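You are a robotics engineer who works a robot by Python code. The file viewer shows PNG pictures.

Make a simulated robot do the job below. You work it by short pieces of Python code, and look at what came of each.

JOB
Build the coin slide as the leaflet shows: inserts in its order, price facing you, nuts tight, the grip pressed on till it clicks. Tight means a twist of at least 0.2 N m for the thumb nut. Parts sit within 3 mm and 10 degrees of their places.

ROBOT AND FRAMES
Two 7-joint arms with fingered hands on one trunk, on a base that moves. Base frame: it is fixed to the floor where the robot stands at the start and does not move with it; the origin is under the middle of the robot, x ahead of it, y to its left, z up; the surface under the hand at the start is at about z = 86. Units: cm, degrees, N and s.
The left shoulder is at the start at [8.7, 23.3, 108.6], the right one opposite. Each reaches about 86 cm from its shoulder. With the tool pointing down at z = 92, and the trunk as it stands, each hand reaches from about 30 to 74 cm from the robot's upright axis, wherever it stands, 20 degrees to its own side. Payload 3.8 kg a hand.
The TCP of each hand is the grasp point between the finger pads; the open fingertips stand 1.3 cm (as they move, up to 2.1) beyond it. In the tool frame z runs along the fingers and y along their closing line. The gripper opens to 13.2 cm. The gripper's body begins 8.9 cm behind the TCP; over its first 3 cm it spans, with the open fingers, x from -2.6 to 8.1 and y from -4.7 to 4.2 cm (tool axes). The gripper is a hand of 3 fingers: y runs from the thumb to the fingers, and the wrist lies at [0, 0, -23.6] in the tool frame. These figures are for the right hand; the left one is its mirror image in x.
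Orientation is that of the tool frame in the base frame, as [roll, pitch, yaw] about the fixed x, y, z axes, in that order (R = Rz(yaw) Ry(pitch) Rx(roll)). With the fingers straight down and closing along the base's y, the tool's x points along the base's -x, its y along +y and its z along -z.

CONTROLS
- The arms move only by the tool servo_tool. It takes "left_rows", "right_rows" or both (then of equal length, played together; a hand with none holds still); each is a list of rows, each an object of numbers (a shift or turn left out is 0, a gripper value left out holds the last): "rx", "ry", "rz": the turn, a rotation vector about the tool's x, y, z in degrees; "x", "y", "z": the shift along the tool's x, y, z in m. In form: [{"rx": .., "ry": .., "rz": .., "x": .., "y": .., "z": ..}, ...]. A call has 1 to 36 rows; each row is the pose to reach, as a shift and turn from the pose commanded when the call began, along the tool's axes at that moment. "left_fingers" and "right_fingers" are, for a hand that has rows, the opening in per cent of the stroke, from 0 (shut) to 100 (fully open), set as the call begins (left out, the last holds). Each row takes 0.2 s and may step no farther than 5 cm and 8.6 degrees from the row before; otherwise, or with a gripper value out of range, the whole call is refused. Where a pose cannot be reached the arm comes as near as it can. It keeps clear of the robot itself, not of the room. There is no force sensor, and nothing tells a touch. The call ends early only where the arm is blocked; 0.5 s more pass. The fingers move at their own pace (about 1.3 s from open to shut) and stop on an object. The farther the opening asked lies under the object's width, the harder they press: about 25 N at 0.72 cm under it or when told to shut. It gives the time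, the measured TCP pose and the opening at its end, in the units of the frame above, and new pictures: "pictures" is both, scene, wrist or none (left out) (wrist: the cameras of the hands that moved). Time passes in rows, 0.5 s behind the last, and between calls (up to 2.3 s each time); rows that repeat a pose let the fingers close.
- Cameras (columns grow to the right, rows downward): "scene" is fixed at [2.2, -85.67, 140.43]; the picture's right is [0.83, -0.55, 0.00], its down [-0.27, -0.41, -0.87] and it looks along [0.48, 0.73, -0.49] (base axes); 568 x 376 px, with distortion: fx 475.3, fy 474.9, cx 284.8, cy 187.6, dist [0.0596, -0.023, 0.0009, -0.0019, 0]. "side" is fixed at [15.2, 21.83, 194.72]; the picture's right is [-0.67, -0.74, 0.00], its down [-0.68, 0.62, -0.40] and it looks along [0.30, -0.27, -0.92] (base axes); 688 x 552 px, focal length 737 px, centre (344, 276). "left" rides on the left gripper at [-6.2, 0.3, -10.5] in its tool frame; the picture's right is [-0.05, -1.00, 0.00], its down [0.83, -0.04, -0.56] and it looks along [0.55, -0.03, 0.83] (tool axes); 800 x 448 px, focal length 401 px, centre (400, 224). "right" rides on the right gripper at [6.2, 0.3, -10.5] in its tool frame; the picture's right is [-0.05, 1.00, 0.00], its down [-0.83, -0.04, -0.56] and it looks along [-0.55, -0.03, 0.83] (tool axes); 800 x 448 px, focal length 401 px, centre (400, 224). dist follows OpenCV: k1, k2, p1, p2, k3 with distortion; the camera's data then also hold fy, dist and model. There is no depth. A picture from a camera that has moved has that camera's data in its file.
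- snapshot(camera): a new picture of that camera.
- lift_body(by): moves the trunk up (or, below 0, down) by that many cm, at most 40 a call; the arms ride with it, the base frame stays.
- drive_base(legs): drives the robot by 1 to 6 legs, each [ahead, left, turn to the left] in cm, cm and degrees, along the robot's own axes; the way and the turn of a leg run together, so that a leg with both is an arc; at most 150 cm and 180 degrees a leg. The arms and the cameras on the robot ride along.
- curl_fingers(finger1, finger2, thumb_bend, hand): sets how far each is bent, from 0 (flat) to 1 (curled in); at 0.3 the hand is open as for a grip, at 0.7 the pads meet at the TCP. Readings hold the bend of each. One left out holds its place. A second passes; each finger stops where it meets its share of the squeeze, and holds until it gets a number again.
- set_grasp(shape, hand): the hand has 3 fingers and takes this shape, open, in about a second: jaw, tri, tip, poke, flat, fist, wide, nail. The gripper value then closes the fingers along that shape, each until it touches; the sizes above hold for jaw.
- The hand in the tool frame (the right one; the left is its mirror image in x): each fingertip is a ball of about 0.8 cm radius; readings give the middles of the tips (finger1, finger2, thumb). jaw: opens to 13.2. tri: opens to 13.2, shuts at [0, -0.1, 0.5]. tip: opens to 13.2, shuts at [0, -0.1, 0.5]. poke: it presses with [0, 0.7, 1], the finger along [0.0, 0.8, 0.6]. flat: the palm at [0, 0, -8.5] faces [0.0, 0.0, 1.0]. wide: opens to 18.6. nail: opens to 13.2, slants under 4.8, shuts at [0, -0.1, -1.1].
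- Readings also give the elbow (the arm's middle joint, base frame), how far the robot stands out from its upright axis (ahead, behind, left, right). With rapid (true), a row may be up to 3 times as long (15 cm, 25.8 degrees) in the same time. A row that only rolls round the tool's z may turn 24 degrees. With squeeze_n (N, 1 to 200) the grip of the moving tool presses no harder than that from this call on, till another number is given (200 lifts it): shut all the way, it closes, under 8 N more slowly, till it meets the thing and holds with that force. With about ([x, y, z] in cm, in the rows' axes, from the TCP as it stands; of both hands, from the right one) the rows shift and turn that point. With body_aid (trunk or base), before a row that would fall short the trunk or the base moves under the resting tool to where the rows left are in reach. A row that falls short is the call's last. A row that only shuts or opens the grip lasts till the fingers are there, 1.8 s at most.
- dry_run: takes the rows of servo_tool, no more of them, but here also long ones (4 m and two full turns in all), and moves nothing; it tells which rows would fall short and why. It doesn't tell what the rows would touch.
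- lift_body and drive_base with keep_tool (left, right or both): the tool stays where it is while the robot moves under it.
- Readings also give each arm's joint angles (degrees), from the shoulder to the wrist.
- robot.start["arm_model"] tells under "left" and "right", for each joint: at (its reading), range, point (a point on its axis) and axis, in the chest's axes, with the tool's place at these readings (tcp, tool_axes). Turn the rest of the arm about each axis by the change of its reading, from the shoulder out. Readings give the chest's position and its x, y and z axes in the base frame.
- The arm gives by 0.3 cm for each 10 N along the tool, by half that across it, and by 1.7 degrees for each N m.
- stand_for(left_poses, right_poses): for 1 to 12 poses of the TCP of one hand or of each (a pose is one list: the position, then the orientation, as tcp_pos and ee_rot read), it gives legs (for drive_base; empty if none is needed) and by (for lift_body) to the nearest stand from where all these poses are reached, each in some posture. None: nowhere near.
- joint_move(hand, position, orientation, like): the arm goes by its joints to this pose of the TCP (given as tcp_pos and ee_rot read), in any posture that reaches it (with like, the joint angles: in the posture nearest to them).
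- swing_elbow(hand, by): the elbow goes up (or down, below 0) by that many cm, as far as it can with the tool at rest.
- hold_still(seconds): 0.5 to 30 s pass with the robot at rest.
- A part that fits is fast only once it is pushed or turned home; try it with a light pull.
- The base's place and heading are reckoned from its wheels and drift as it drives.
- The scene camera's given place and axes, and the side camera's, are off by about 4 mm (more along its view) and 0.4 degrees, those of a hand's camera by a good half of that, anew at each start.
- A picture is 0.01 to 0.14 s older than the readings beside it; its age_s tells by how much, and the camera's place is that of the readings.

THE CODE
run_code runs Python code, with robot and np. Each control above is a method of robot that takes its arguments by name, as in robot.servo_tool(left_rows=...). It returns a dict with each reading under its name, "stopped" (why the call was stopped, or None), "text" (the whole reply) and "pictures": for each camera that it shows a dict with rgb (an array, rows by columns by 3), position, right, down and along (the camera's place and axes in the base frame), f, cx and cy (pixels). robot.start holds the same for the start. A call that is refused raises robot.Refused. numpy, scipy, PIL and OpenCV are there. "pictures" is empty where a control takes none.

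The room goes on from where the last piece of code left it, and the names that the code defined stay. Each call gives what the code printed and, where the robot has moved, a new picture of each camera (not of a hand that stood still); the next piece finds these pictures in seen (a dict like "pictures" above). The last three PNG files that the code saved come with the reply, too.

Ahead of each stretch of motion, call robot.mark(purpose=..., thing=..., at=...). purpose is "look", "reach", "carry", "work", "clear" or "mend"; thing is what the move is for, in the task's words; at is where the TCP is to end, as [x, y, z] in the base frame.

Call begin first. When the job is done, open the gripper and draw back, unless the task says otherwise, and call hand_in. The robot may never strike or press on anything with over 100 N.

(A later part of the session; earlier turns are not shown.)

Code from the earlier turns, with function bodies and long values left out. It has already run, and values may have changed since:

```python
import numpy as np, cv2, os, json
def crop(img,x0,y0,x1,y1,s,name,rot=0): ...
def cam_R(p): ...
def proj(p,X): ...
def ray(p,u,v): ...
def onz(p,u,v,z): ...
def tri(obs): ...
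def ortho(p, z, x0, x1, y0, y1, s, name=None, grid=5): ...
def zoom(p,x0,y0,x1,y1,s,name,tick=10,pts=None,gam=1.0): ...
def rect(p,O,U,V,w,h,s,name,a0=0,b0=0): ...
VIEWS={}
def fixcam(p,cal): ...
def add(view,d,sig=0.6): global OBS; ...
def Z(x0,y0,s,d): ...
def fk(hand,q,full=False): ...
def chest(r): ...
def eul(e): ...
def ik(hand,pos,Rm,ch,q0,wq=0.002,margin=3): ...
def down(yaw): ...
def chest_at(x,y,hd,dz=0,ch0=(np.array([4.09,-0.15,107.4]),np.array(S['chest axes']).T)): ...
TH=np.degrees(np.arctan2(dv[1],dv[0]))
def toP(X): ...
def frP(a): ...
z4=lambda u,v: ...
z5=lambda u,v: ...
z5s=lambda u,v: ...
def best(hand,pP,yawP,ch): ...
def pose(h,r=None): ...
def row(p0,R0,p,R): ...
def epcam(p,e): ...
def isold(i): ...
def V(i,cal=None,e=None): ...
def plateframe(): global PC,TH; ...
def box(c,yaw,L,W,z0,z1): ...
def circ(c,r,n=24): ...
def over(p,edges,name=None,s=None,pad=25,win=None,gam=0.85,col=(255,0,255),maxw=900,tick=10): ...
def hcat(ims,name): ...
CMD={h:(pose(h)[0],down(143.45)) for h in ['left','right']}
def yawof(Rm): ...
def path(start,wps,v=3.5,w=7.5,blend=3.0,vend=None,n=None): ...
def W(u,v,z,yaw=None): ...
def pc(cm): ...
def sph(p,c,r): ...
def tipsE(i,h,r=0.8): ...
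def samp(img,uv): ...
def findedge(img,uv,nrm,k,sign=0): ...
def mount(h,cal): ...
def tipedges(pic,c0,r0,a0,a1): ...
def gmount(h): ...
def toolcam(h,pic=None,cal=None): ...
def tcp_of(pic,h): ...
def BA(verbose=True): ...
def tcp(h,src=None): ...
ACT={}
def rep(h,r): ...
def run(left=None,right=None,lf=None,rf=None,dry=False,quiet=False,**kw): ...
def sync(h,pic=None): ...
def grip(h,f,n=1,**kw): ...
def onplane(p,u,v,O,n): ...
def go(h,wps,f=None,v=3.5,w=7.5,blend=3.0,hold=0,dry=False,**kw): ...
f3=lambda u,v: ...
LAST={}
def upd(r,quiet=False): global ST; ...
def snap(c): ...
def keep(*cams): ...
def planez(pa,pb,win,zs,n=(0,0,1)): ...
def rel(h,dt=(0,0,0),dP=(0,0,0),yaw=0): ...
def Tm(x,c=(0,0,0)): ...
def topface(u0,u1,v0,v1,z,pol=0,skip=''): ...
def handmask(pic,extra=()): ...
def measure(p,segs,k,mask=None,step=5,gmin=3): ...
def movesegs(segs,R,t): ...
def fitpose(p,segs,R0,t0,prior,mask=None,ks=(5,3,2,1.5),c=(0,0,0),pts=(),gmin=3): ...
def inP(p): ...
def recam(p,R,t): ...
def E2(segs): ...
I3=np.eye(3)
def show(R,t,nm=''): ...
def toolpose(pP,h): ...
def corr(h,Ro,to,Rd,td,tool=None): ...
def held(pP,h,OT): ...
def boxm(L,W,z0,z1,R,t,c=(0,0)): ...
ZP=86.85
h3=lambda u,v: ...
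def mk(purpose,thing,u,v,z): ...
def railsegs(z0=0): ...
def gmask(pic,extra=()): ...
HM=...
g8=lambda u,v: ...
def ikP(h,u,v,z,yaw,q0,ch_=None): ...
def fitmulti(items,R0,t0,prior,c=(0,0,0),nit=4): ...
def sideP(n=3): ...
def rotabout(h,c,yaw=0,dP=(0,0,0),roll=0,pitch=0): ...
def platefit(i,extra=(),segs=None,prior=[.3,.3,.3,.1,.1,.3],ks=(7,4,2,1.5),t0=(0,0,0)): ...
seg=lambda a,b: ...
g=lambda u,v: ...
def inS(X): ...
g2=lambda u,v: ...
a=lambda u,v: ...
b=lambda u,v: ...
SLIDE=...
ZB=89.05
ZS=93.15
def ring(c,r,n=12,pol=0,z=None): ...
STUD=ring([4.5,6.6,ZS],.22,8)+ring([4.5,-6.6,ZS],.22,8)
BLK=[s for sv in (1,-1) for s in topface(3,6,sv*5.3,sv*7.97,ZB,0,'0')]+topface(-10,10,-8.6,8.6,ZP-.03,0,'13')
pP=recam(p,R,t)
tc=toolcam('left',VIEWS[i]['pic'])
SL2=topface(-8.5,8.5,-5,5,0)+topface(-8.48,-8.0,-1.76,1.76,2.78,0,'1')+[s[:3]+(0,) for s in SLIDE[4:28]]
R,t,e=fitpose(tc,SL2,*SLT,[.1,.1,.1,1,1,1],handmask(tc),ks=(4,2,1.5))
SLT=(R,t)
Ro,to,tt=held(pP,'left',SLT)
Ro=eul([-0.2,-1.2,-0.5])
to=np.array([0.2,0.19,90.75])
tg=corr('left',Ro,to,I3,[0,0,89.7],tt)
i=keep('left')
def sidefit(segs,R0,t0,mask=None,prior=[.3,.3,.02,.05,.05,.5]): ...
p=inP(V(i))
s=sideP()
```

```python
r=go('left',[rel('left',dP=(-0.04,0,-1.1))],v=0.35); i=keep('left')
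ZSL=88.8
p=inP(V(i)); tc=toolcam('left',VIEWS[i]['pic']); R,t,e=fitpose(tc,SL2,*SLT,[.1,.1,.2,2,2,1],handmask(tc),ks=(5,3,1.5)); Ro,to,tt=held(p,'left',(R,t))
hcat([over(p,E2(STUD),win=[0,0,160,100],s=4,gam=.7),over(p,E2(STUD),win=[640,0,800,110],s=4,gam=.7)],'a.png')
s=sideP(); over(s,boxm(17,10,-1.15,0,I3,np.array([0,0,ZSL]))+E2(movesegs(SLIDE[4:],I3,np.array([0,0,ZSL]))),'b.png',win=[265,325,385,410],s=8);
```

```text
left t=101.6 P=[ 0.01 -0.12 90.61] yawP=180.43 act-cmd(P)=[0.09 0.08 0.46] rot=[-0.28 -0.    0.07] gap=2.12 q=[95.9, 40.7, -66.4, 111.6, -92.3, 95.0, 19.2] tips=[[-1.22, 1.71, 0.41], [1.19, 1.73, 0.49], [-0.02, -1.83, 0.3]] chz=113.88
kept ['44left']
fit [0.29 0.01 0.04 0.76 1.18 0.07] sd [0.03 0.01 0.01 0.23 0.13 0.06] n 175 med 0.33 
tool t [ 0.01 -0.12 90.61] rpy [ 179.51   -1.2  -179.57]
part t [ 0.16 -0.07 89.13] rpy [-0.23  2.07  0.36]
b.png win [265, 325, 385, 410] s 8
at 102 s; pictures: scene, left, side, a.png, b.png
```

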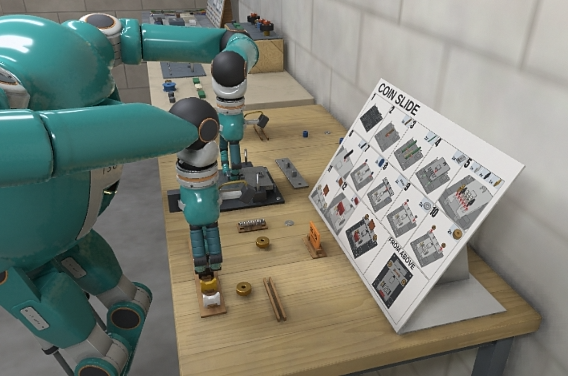

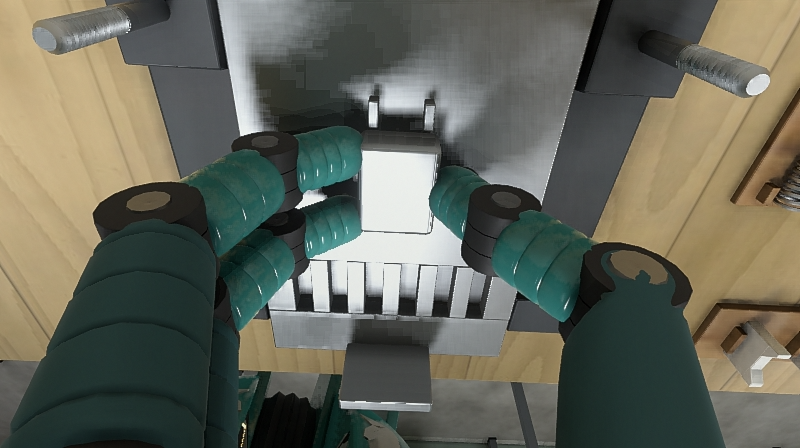

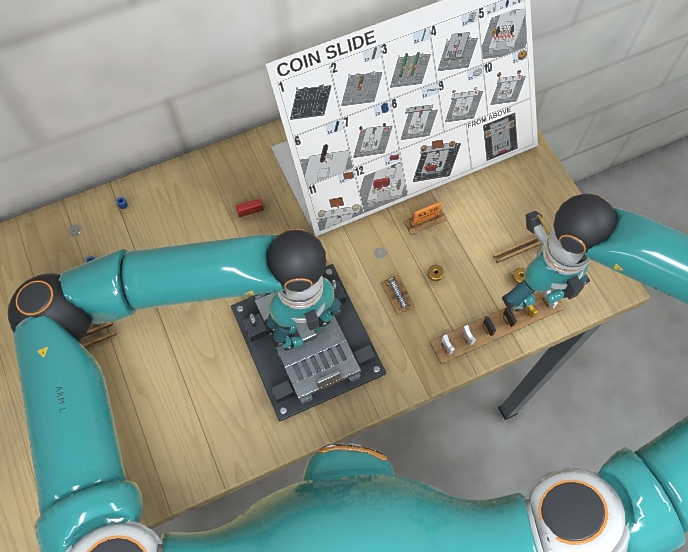

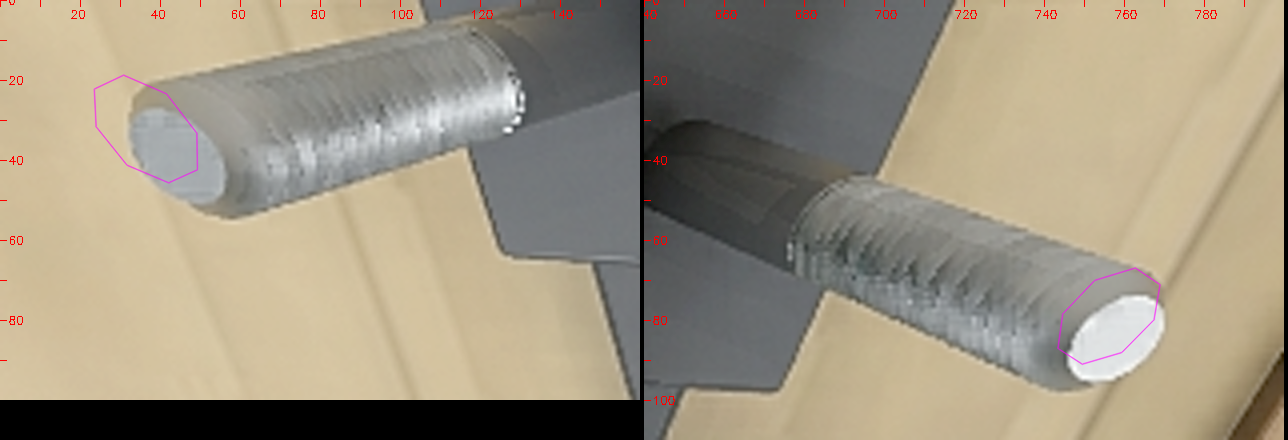

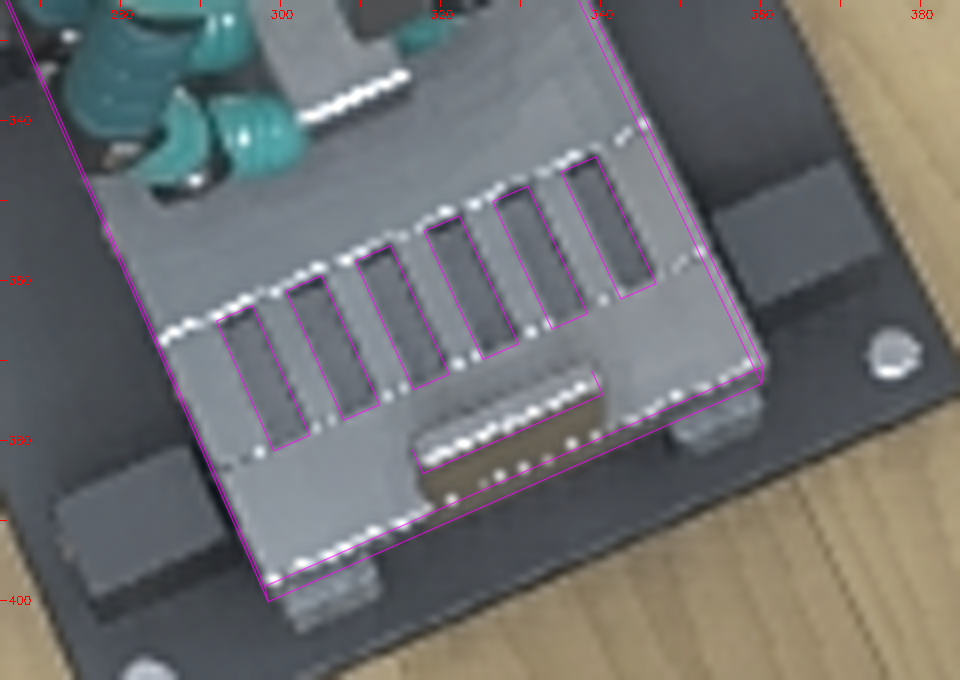

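```python
a=rel('left',dP=(0.05,0.02,0.35),yaw=-0.3); b=(a[0]+frP([0.18,0.02,0])-frP([0,0,0]),a[1]); c=(b[0]+[0,0,-.35],b[1])
r=run(left=[a,b,b,(b[0]+[0,0,-.18],b[1]),c]); i=keep('left')
p=inP(V(i)); tc=toolcam('left',VIEWS[i]['pic']); R,t,e=fitpose(tc,SL2,*SLT,[.05,.1,.2,2,2,1],handmask(tc),ks=(6,3,1.5)); Ro,to,tt=held(p,'left',(R,t))
s=sideP(); over(s,boxm(17,10,-1.15,0,I3,np.array([0,0,ZSL]))+E2(movesegs(SLIDE[4:],I3,np.array([0,0,ZSL]))),'b.png',win=[265,325,385,410],s=8);
```

```text
left t=102.8 P=[ 0.18  0.01 90.4 ] yawP=180.41 act-cmd(P)=[0.02 0.17 0.25] rot=[-0.15 -0.02 -0.2 ] gap=2.11 q=[95.6, 40.8, -66.6, 111.5, -92.6, 94.8, 18.8] tips=[[-1.22, 1.71, 0.41], [1.19, 1.73, 0.49], [-0.02, -1.83, 0.3]] chz=113.88
kept ['45left']
fit [ 0.01 -0.    0.03  1.05 -0.26 -0.29] sd [0.02 0.01 0.01 0.15 0.1  0.05] n 208 med 0.29 
tool t [ 0.18  0.01 90.4 ] rpy [ 179.63   -1.18 -179.59]
part t [ 0.04  0.04 88.91] rpy [-0.07  0.61 -0.  ]
b.png win [265, 325, 385, 410] s 8
at 103 s; pictures: scene, side, b.png
```

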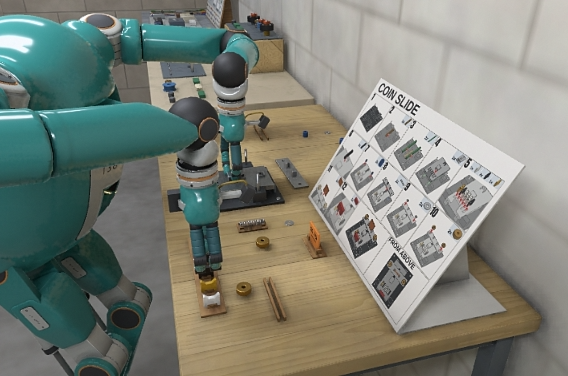

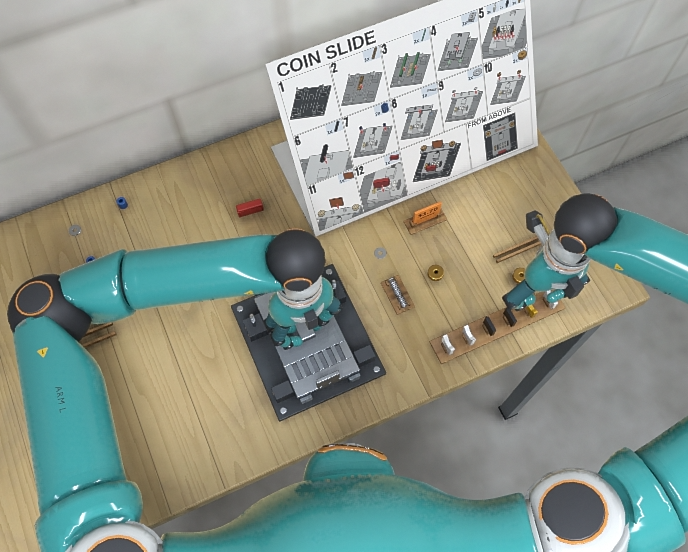

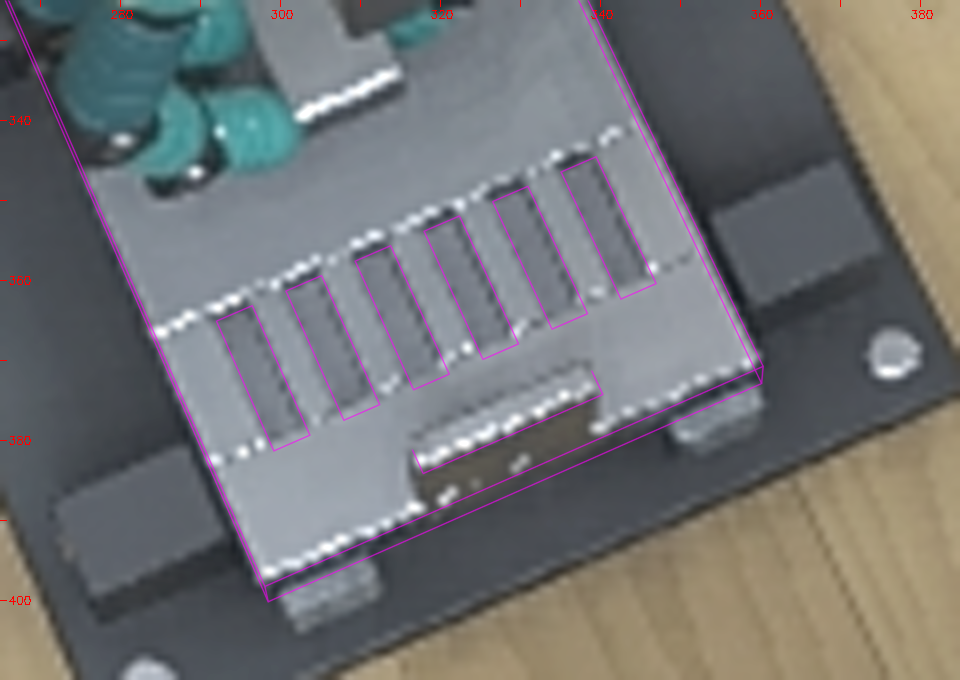

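```python
mk('clear','slide',0.2,0,97)
r=grip('left',pc(3.4),n=1)
r=go('left',[W(0.3,0,93,180),W(1.5,0,97)],v=2); i=keep('left')
p=inP(V(i)); over(p,E2(STUD+BLK+movesegs(SLIDE,I3,np.array([0,0,88.85]))),'a.png',win=[150,0,680,330],s=2.5,gam=.8);
```

```text
left t=104.3 P=[ 0.39  0.09 90.34] yawP=180.43 act-cmd(P)=[0.24 0.25 0.19] rot=[-0.27 -0.17 -0.23] gap=3.42 q=[95.6, 40.8, -66.6, 111.5, -92.8, 94.7, 18.9] tips=[[-1.14, 2.4, 0.54], [1.21, 2.47, 0.49], [-0.04, -2.44, 0.29]] chz=113.87
left t=105.9 P=[ 1.53  0.15 97.16] yawP=179.92 act-cmd(P)=[0.03 0.15 0.16] rot=[-0.07  0.2   0.08] gap=3.36 q=[101.6, 42.9, -61.7, 109.6, -85.7, 99.7, 17.0] tips=[[-1.14, 2.4, 0.54], [1.21, 2.47, 0.49], [-0.02, -2.52, 0.31]] chz=113.87
kept ['46left']
a.png win [150, 0, 680, 330] s 2.5
at 106 s; pictures: scene, left, side, a.png
```

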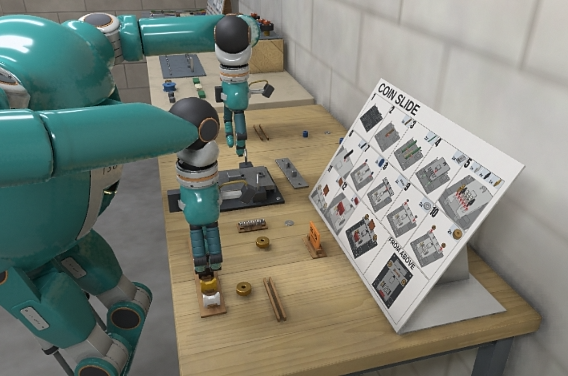

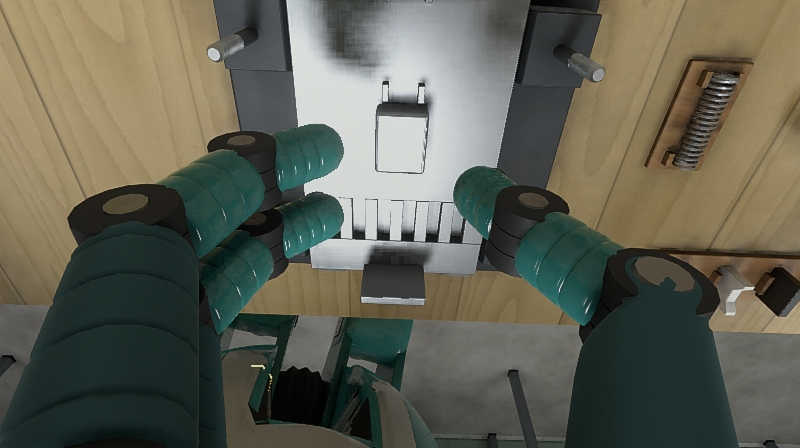

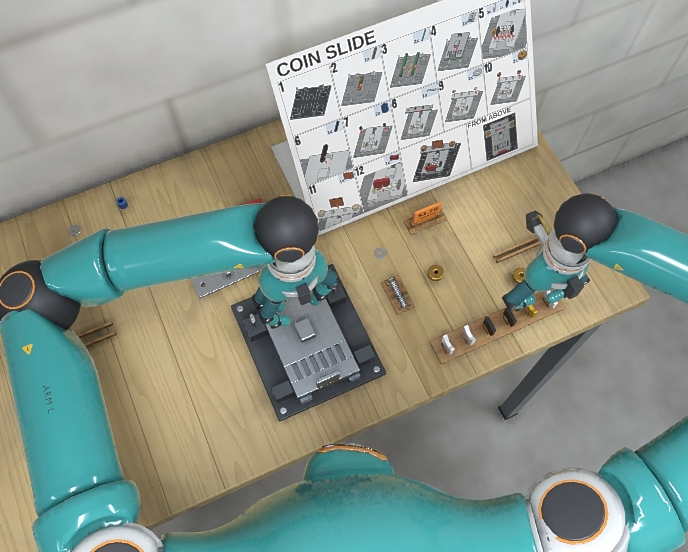

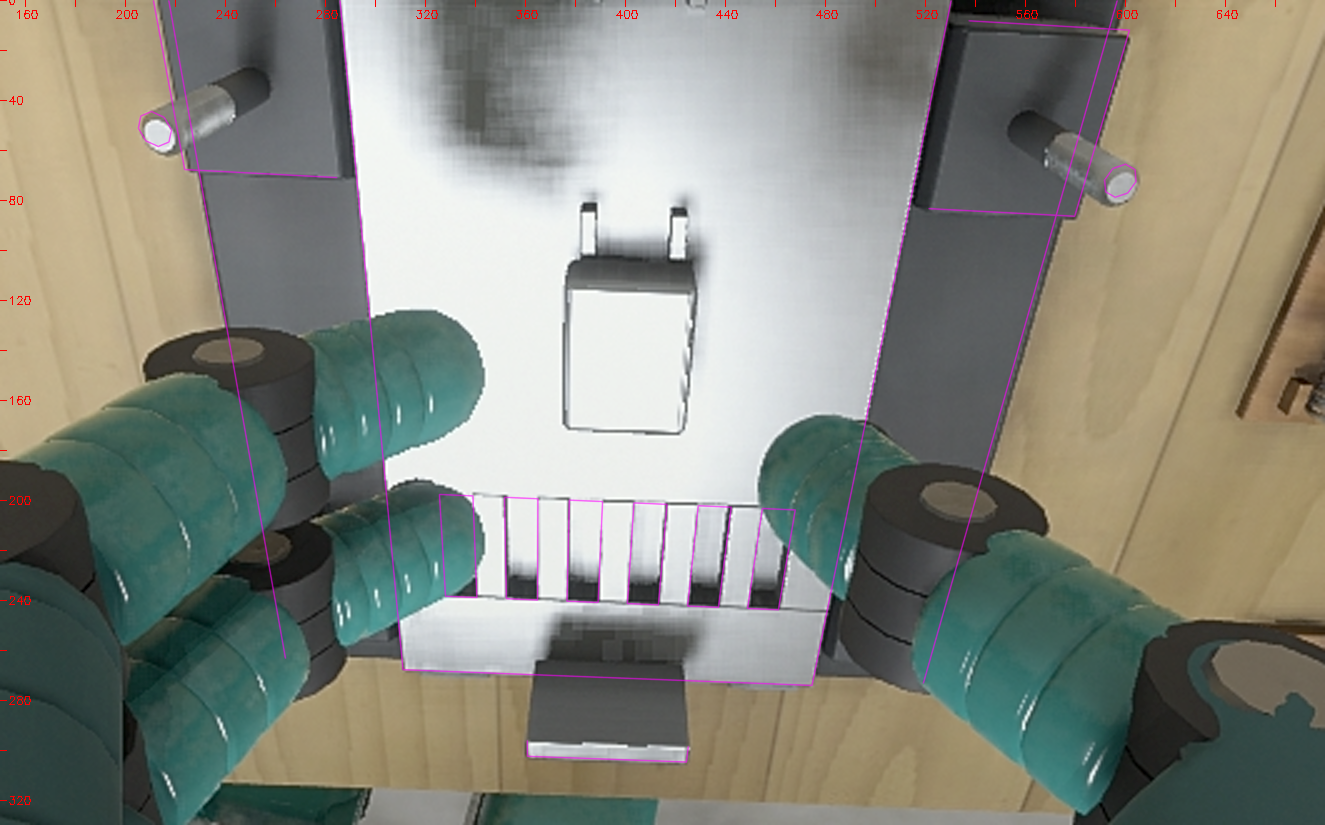

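```python
R,t,e=fitpose(p,[],I3,np.zeros(3),[.3,.3,.3,.05,.05,.3],ks=(1,),c=(0,0,90),pts=[((4.5,6.6,ZS),150+157/2.5,133/2.5),((4.5,-6.6,ZS),150+1121/2.5,185/2.5)]); pP=recam(p,R,t)
R,t,e=fitpose(pP,SL2,I3,np.array([0,0,88.85]),[.3,.3,.2,.1,.1,.5],handmask(pP),ks=(3,2,1.5)); show(R,t,'slide'); SLP=(R,t)
def insert(kind):
    if kind=='B': prof=[(-1.3,0),(1.3,0),(1.3,HB),(-1.3,HB)]
    else: prof=[(-1.3,0),(1.3,0),(1.3,2.2),(1.05,2.2),(.5,1.72),(-.5,1.72),(-1.05,2.2),(-1.3,2.2)]
    E=[]
    for j,(x,z) in enumerate(prof):
        x2,z2=prof[(j+1)%len(prof)]
        E+=[seg((x,y,z),(x2,y,z2)) for y in (.3,-.3)]+[seg((x,.3,z),(x,-.3,z))]
    return E
HB=2.2
i39=keep('right'); p=inP(V(i39))
INS={k:np.array([-10.3,-36.8+3.585*k,86.4]) for k in range(6)}; KIND='WYBBWW'
over(p,[e for k in INS for e in movesegs(insert(KIND[k]),I3,INS[k])],'a.png',win=[90,85,540,210],s=3.2,gam=.6);
```

```text
fit [-0.05 -0.02  0.01 -0.   -0.   -0.03] sd [0.01 0.01 0.01 0.05 0.05 0.05] n 0 med 0.00 ptres [-0.  0. -0. -0.]
fit [ 0.04  0.02 -0.01 -0.01  0.01  0.02] sd [0.02 0.   0.02 0.09 0.09 0.05] n 171 med 0.25 
slide t [ 0.04  0.02 88.84] rpy [-0.01  0.01  0.02]
kept ['47right']
a.png win [90, 85, 540, 210] s 3.2
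at 106 s; pictures: a.png
```

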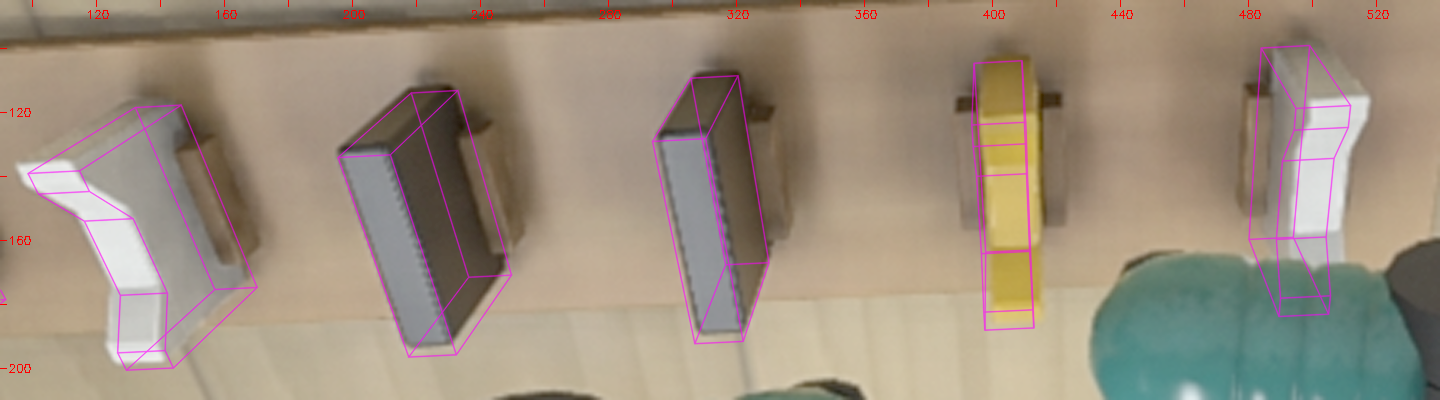

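```python
def profile(kind,L=1.3):
    if kind=='B': return [(-L,0),(L,0),(L,HB),(-L,HB)]
    return [(-L,0),(L,0),(L,2.2),(L-.25,2.2),(.5,1.72),(-.5,1.72),(-L+.25,2.2),(-L,2.2)]
def prism_vis(prof,hw,cam,zmin=-9):
    n=len(prof); E=[]; cam=np.array(cam)
    fv=[]
    for j in range(n):
        a,b=np.array(prof[j]),np.array(prof[(j+1)%n]); nr=np.array([b[1]-a[1],-(b[0]-a[0])]); fv.append((cam[[0,2]]-a)@nr>0)
    for j in range(n):
        (x,z),(x2,z2)=prof[j],prof[(j+1)%n]
        for y in (hw,-hw):
            if (fv[j] or cam[1]*np.sign(y)>hw) and max(z,z2)>zmin: E.append(seg((x,y,max(z,zmin)),(x2,y,max(z2,zmin))))
        if (fv[j] or fv[j-1]) and z>=zmin: E.append(seg((x,hw,z),(x,-hw,z)))
    return E
def insfit(p,kind,R,t,prior,mask=None,ks=(5,3,2,1.5),zmin=-9,L=1.3,hw=.3):
    sg=prism_vis(profile(kind,L),hw,R.T@(p['position']-t),zmin)
    R,t,e=fitpose(p,sg,R,t,prior,mask,ks=ks,c=(0,0,1.5),gmin=2); return R,t,sg
m=handmask(p); EE=[]
for k in range(6):
    R,t,sg=insfit(p,KIND[k],I3,INS[k]+[0.12,0.03*k-0.1,0.1],[.2,.2,.2,.3,.3,.5],m); show(R,t,KIND[k]); EE+=movesegs(sg,R,t)
over(p,EE,'a.png',win=[90,85,540,210],s=3.2,gam=.6);
```

```text
fit [ 0.02 -0.03  0.06 -0.01  0.04  0.13] sd [0.04 0.03 0.11 0.26 0.28 0.41] n 44 med 0.25 
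W t [-10.16 -36.93  86.56] rpy [-0.01  0.04  0.13]
fit [ 0.01 -0.04 -0.01  0.02  0.04  0.1 ] sd [0.04 0.01 0.09 0.29 0.29 0.4 ] n 41 med 0.37 
Y t [-10.18 -33.32  86.49] rpy [0.02 0.04 0.1 ]
fit [-0.14  0.06 -0.32 -0.1  -0.81  0.01] sd [0.04 0.03 0.11 0.26 0.72 0.34] n 46 med 0.14 
B t [-10.3  -29.62  86.18] rpy [-0.1  -0.81  0.01]
fit [-0.13  0.17 -0.37  0.03 -0.15  0.03] sd [0.03 0.04 0.08 0.25 0.38 0.33] n 47 med 0.21 
B t [-10.31 -25.89  86.13] rpy [ 0.03 -0.15  0.03]
fit [-0.03  0.07 -0.16  0.36  0.05 -0.17] sd [0.03 0.06 0.08 0.52 0.26 0.41] n 66 med 0.27 
W t [-10.21 -22.36  86.34] rpy [ 0.36  0.05 -0.17]
fit [-0.03  0.15 -0.17  3.57  0.63 -1.34] sd [0.03 0.08 0.08 0.6  0.45 0.79] n 67 med 0.36 
W t [-10.23 -18.58  86.33] rpy [ 3.56  0.67 -1.32]
a.png win [90, 85, 540, 210] s 3.2
at 106 s; pictures: a.png
```

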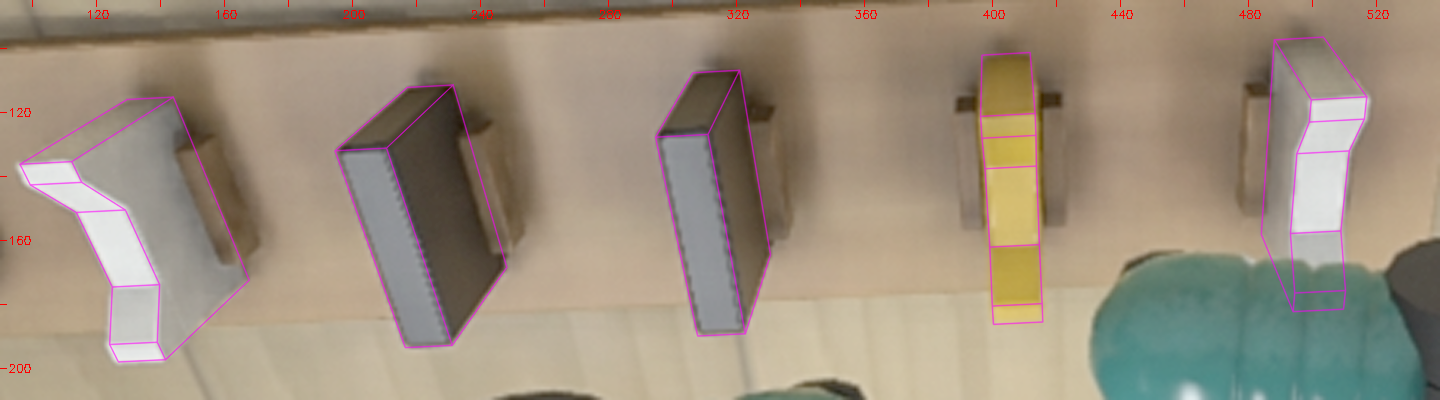

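```python
def tilted(yawP,tilt):   # left hand: tool z leans toward tool +x
    return down(yawP+TH)@eul([0,tilt,0])
LV=(frP([5.0,13.5,95.5]),tilted(241,27))
mk('reach','yellow insert',-10.21,-33.31,87.8)
xl=path(CMD['left'],[(frP([3.5,9,98]),None),LV],2.5,7)
off=toP(ACT['right'][0])-toP(CMD['right'][0]); off[2]=0
xr=path(CMD['right'],[W(*(np.array([-10.21,-33.28,90])-off),0.1),W(*(np.array([-10.21,-33.28,87.8])-off))],n=len(xl))
run(left=xl,dry=True)
r=run(left=xl,right=xr,lf=100); i=keep('right','left')
p=inP(V(i)); R,t,sg=insfit(p,'Y',I3,np.array([-10.21,-33.31,86.4]),[.2,.2,.05,.3,.3,.5],handmask(p),ks=(7,4,2)); Rt,tt=toolpose(p,'right'); show(Rt.T@R,Rt.T@(t-tt),'in tool')
over(p,movesegs(sg,R,t),'a.png',win=[300,130,520,310],s=3.5,gam=.7);
```

```text
every row is in reach
left t=108.7 P=[ 5.12 13.55 95.68] yawP=241.00 act-cmd(P)=[0.12 0.05 0.18] rot=[ 0.04  0.06 -0.  ] gap=13.0 q=[75.0, 80.3, -47.5, 119.6, -68.3, 74.7, 44.5] tips=[[-1.2, 7.36, 0.45], [1.25, 7.44, 0.55], [0.05, -7.5, 0.44]] chz=113.7
right t=108.7 P=[-10.18 -33.24  87.92] yawP=359.92 act-cmd(P)=[-0.01  0.13  0.12] rot=[ 0.08 -0.1   0.18] gap=1.48 q=[82.6, 91.3, -70.9, 121.8, -87.9, 76.5, -57.4] tips=[[1.13, 1.63, -1.07], [-1.13, 1.57, -1.14], [0.0, -1.72, -1.22]] chz=113.7
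kept ['48right', '48left']
fit [ 0.1  -0.02  0.15 -0.06  0.09 -0.08] sd [0.06 0.01 0.09 0.29 0.33 0.34] n 62 med 0.55 
in tool t [0.07 0.09 1.37] rpy [179.85   0.01   0.  ]
a.png win [300, 130, 520, 310] s 3.5
at 109 s; pictures: scene, right, left, side, a.png
```

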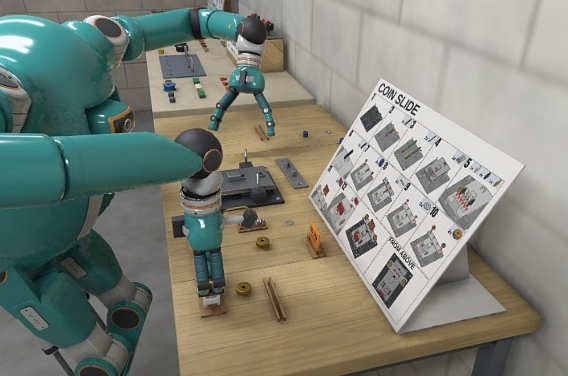

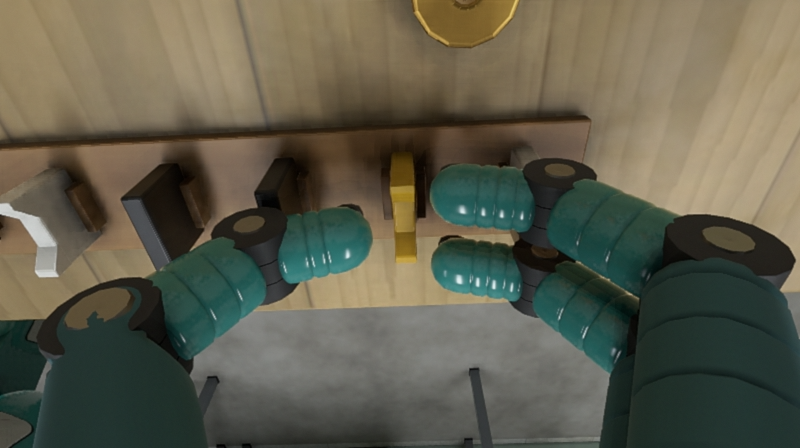

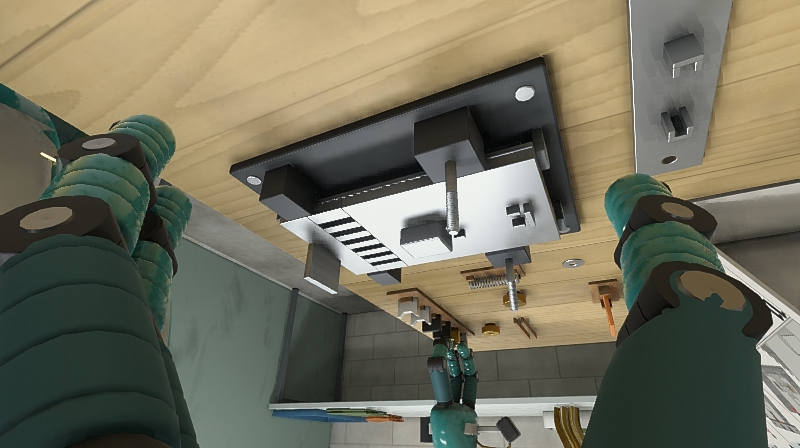

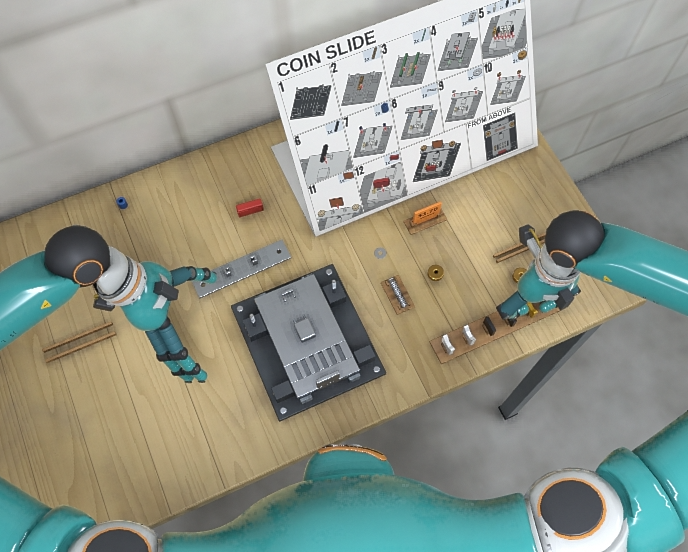

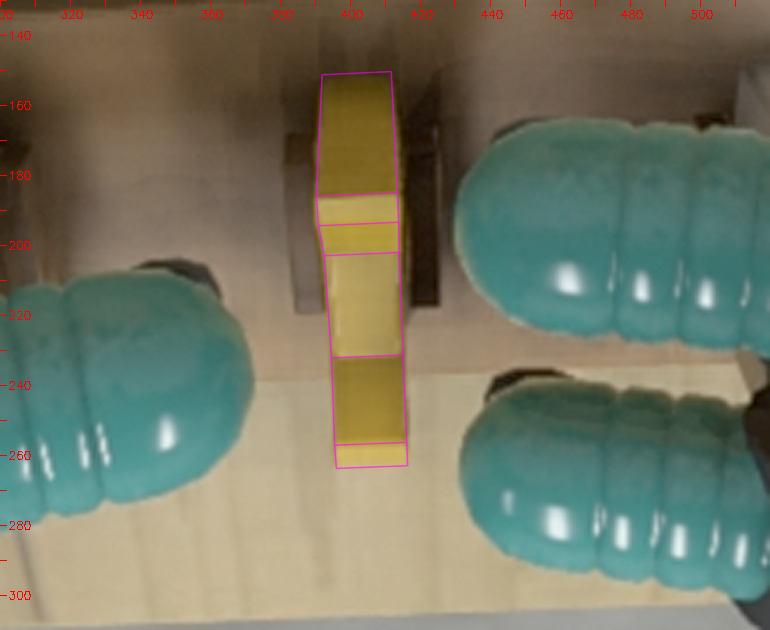

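```python
VIEWS['48left']['pic']=snap('left')
r=run(right=[rel('right',dP=(0,-0.06,-0.12))]*2,rf=0,squeeze_n=6)
r=grip('right',0); i=keep('right')
zoom(LAST['right'],330,130,480,310,4,'a.png',gam=.7);
```

```text
right t=109.6 P=[-10.15 -33.25  87.91] yawP=359.94 act-cmd(P)=[0.02 0.18 0.23] rot=[ 0.18 -0.01  0.16] gap=0.01 q=[82.5, 91.3, -70.9, 121.8, -87.9, 76.3, -57.6] tips=[[1.21, 0.59, -1.15], [-1.18, 0.59, -1.11], [0.04, -0.92, -1.2]] chz=113.7
right t=110.3 P=[-10.05 -33.33  87.8 ] yawP=359.81 act-cmd(P)=[0.12 0.09 0.12] rot=[-0.25 -0.05  0.29] gap=0.01 q=[82.6, 91.2, -71.0, 121.8, -88.4, 76.5, -57.3] tips=[[1.24, 0.43, -1.17], [-1.15, 0.46, -1.24], [0.02, -0.59, -1.35]] chz=113.7
kept ['49right']
at 110 s; pictures: scene, right, side, a.png
```

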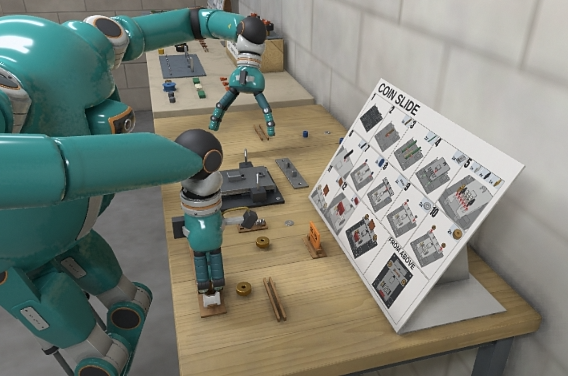

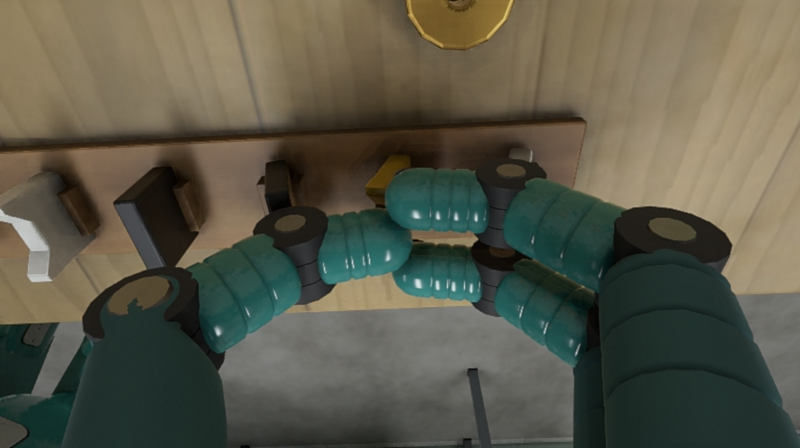

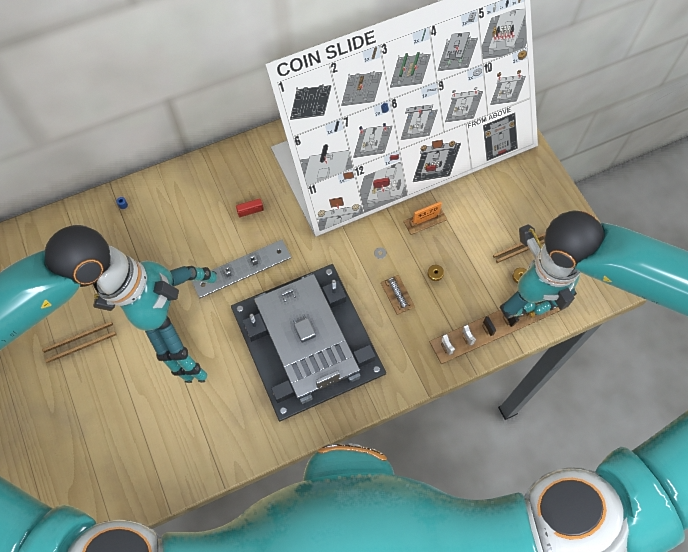

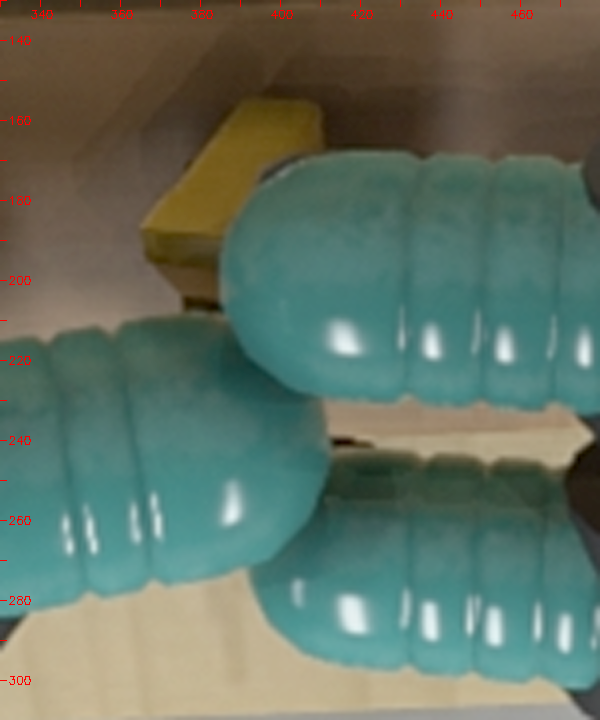

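```python
mk('mend','yellow insert',-10.21,-33.31,87.5)
r=grip('right',pc(1.8),n=1,squeeze_n=8)
r=go('right',[rel('right',dP=(-0.08,0.1,-0.33))],v=0.4); i=keep('right')
p=inP(V(i)); 
over(p,movesegs(prism_vis(profile('Y'),.3,p['position']-[-10.21,-33.31,86.4]),I3,np.array([-10.21,-33.31,86.4])),'a.png',win=[230,130,560,310],s=3.5,gam=.7);
```

```text
right t=111.7 P=[-10.07 -33.36  87.82] yawP=359.93 act-cmd(P)=[0.1  0.07 0.14] rot=[ 0.07 -0.06  0.17] gap=2.34 q=[82.5, 91.2, -71.0, 121.8, -88.1, 76.3, -57.4] tips=[[1.2, 2.0, -1.03], [-1.18, 2.02, -1.15], [-0.05, -2.09, -1.19]] chz=113.7
right t=112.5 P=[-10.19 -33.23  87.86] yawP=359.88 act-cmd(P)=[0.06 0.1  0.51] rot=[0.21 0.09 0.22] gap=1.93 q=[82.4, 91.2, -70.9, 121.9, -88.1, 76.2, -57.3] tips=[[1.16, 1.72, -1.09], [-1.16, 1.75, -1.08], [0.07, -1.87, -1.23]] chz=113.84
kept ['50right']
a.png win [230, 130, 560, 310] s 3.5
at 113 s; pictures: scene, right, side, a.png
```

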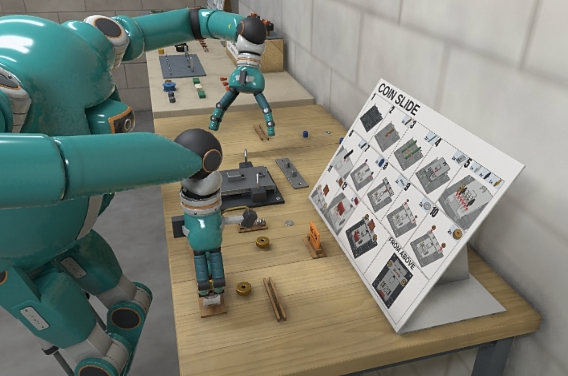

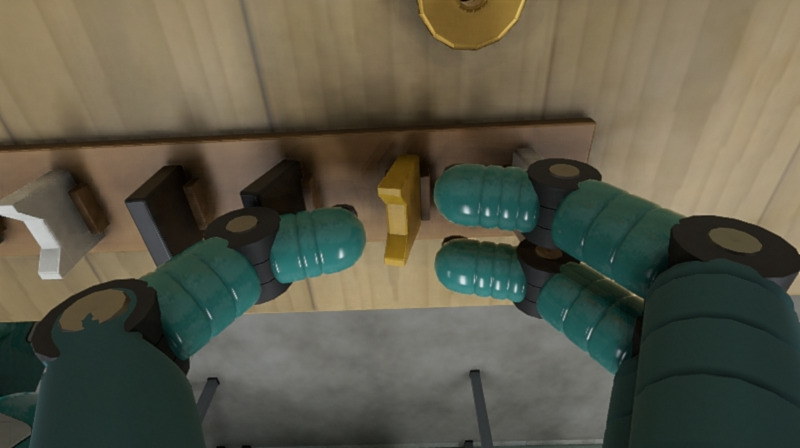

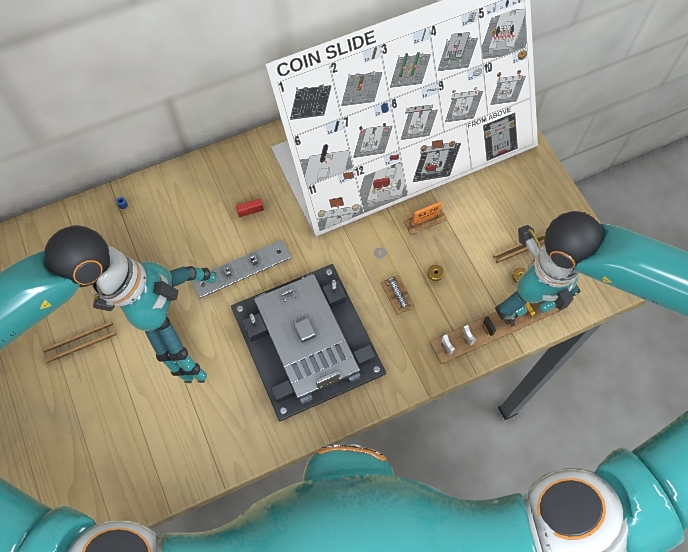

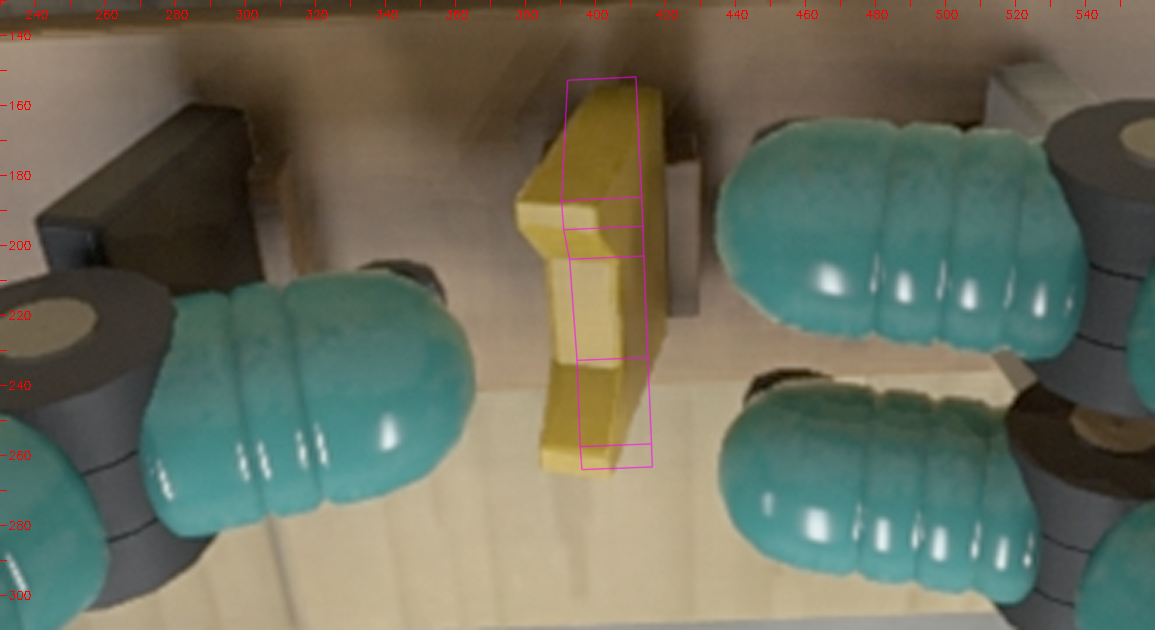

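```python
mk('mend','yellow insert',-10.21,-33.31,88.35)
r=go('right',[W(-10.21,-33.4,91.5,0.1)],v=1.5)
r=upd(robot.set_grasp(shape='jaw',hand='right'))
r=grip('right',pc(1.8),n=1,squeeze_n=10)
r=go('right',[W(-10.23,-33.38,88.35)],v=1.0); i=keep('right')
p=inP(V(i)); R,t,sg=insfit(p,'Y',eul([-13,0,0]),np.array([-10.21,-33.42,86.45]),[.2,.2,.05,3,.3,.5],handmask(p),ks=(7,4,2)); Rt,tt=toolpose(p,'right'); show(R,t); show(Rt.T@R,Rt.T@(t-tt),'in tool')
over(p,movesegs(sg,R,t),'a.png',win=[230,110,560,310],s=3.5,gam=.7);
```

```text
right t=114.1 P=[-10.19 -33.32  91.54] yawP=359.83 act-cmd(P)=[0.02 0.08 0.04] rot=[ 0.08 -0.14  0.27] gap=1.7 q=[85.5, 93.2, -67.9, 122.2, -83.5, 80.8, -58.3] tips=[[1.16, 1.72, -1.09], [-1.17, 1.7, -1.08], [0.0, -1.78, -1.15]] chz=113.8
right t=117.7 P=[-10.19 -33.32  91.51] yawP=359.84 act-cmd(P)=[0.02 0.08 0.01] rot=[ 0.08 -0.16  0.26] gap=1.81 q=[85.5, 93.1, -68.0, 122.2, -83.6, 80.8, -58.3] tips=[[1.21, 1.6, 0.4], [-1.17, 1.57, 0.53], [-0.03, -1.8, 0.39]] chz=113.81
right t=119.2 P=[-10.21 -33.32  88.47] yawP=359.86 act-cmd(P)=[0.02 0.06 0.12] rot=[-0.02 -0.18  0.24] gap=1.79 q=[82.1, 91.5, -69.5, 122.1, -87.5, 77.3, -57.4] tips=[[1.21, 1.6, 0.4], [-1.17, 1.57, 0.53], [-0.03, -1.8, 0.39]] chz=113.81
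kept ['51right']
fit [ 0.12 -0.08  0.15 -2.44  0.22 -0.34] sd [0.04 0.02 0.06 0.39 0.43 0.35] n 80 med 0.47 
 t [-10.09 -33.53  86.63] rpy [-15.44   0.13  -0.38]
in tool t [0.12 0.21 1.84] rpy [164.59   0.06   0.23]
a.png win [230, 110, 560, 310] s 3.5
at 119 s; pictures: scene, right, side, a.png
```

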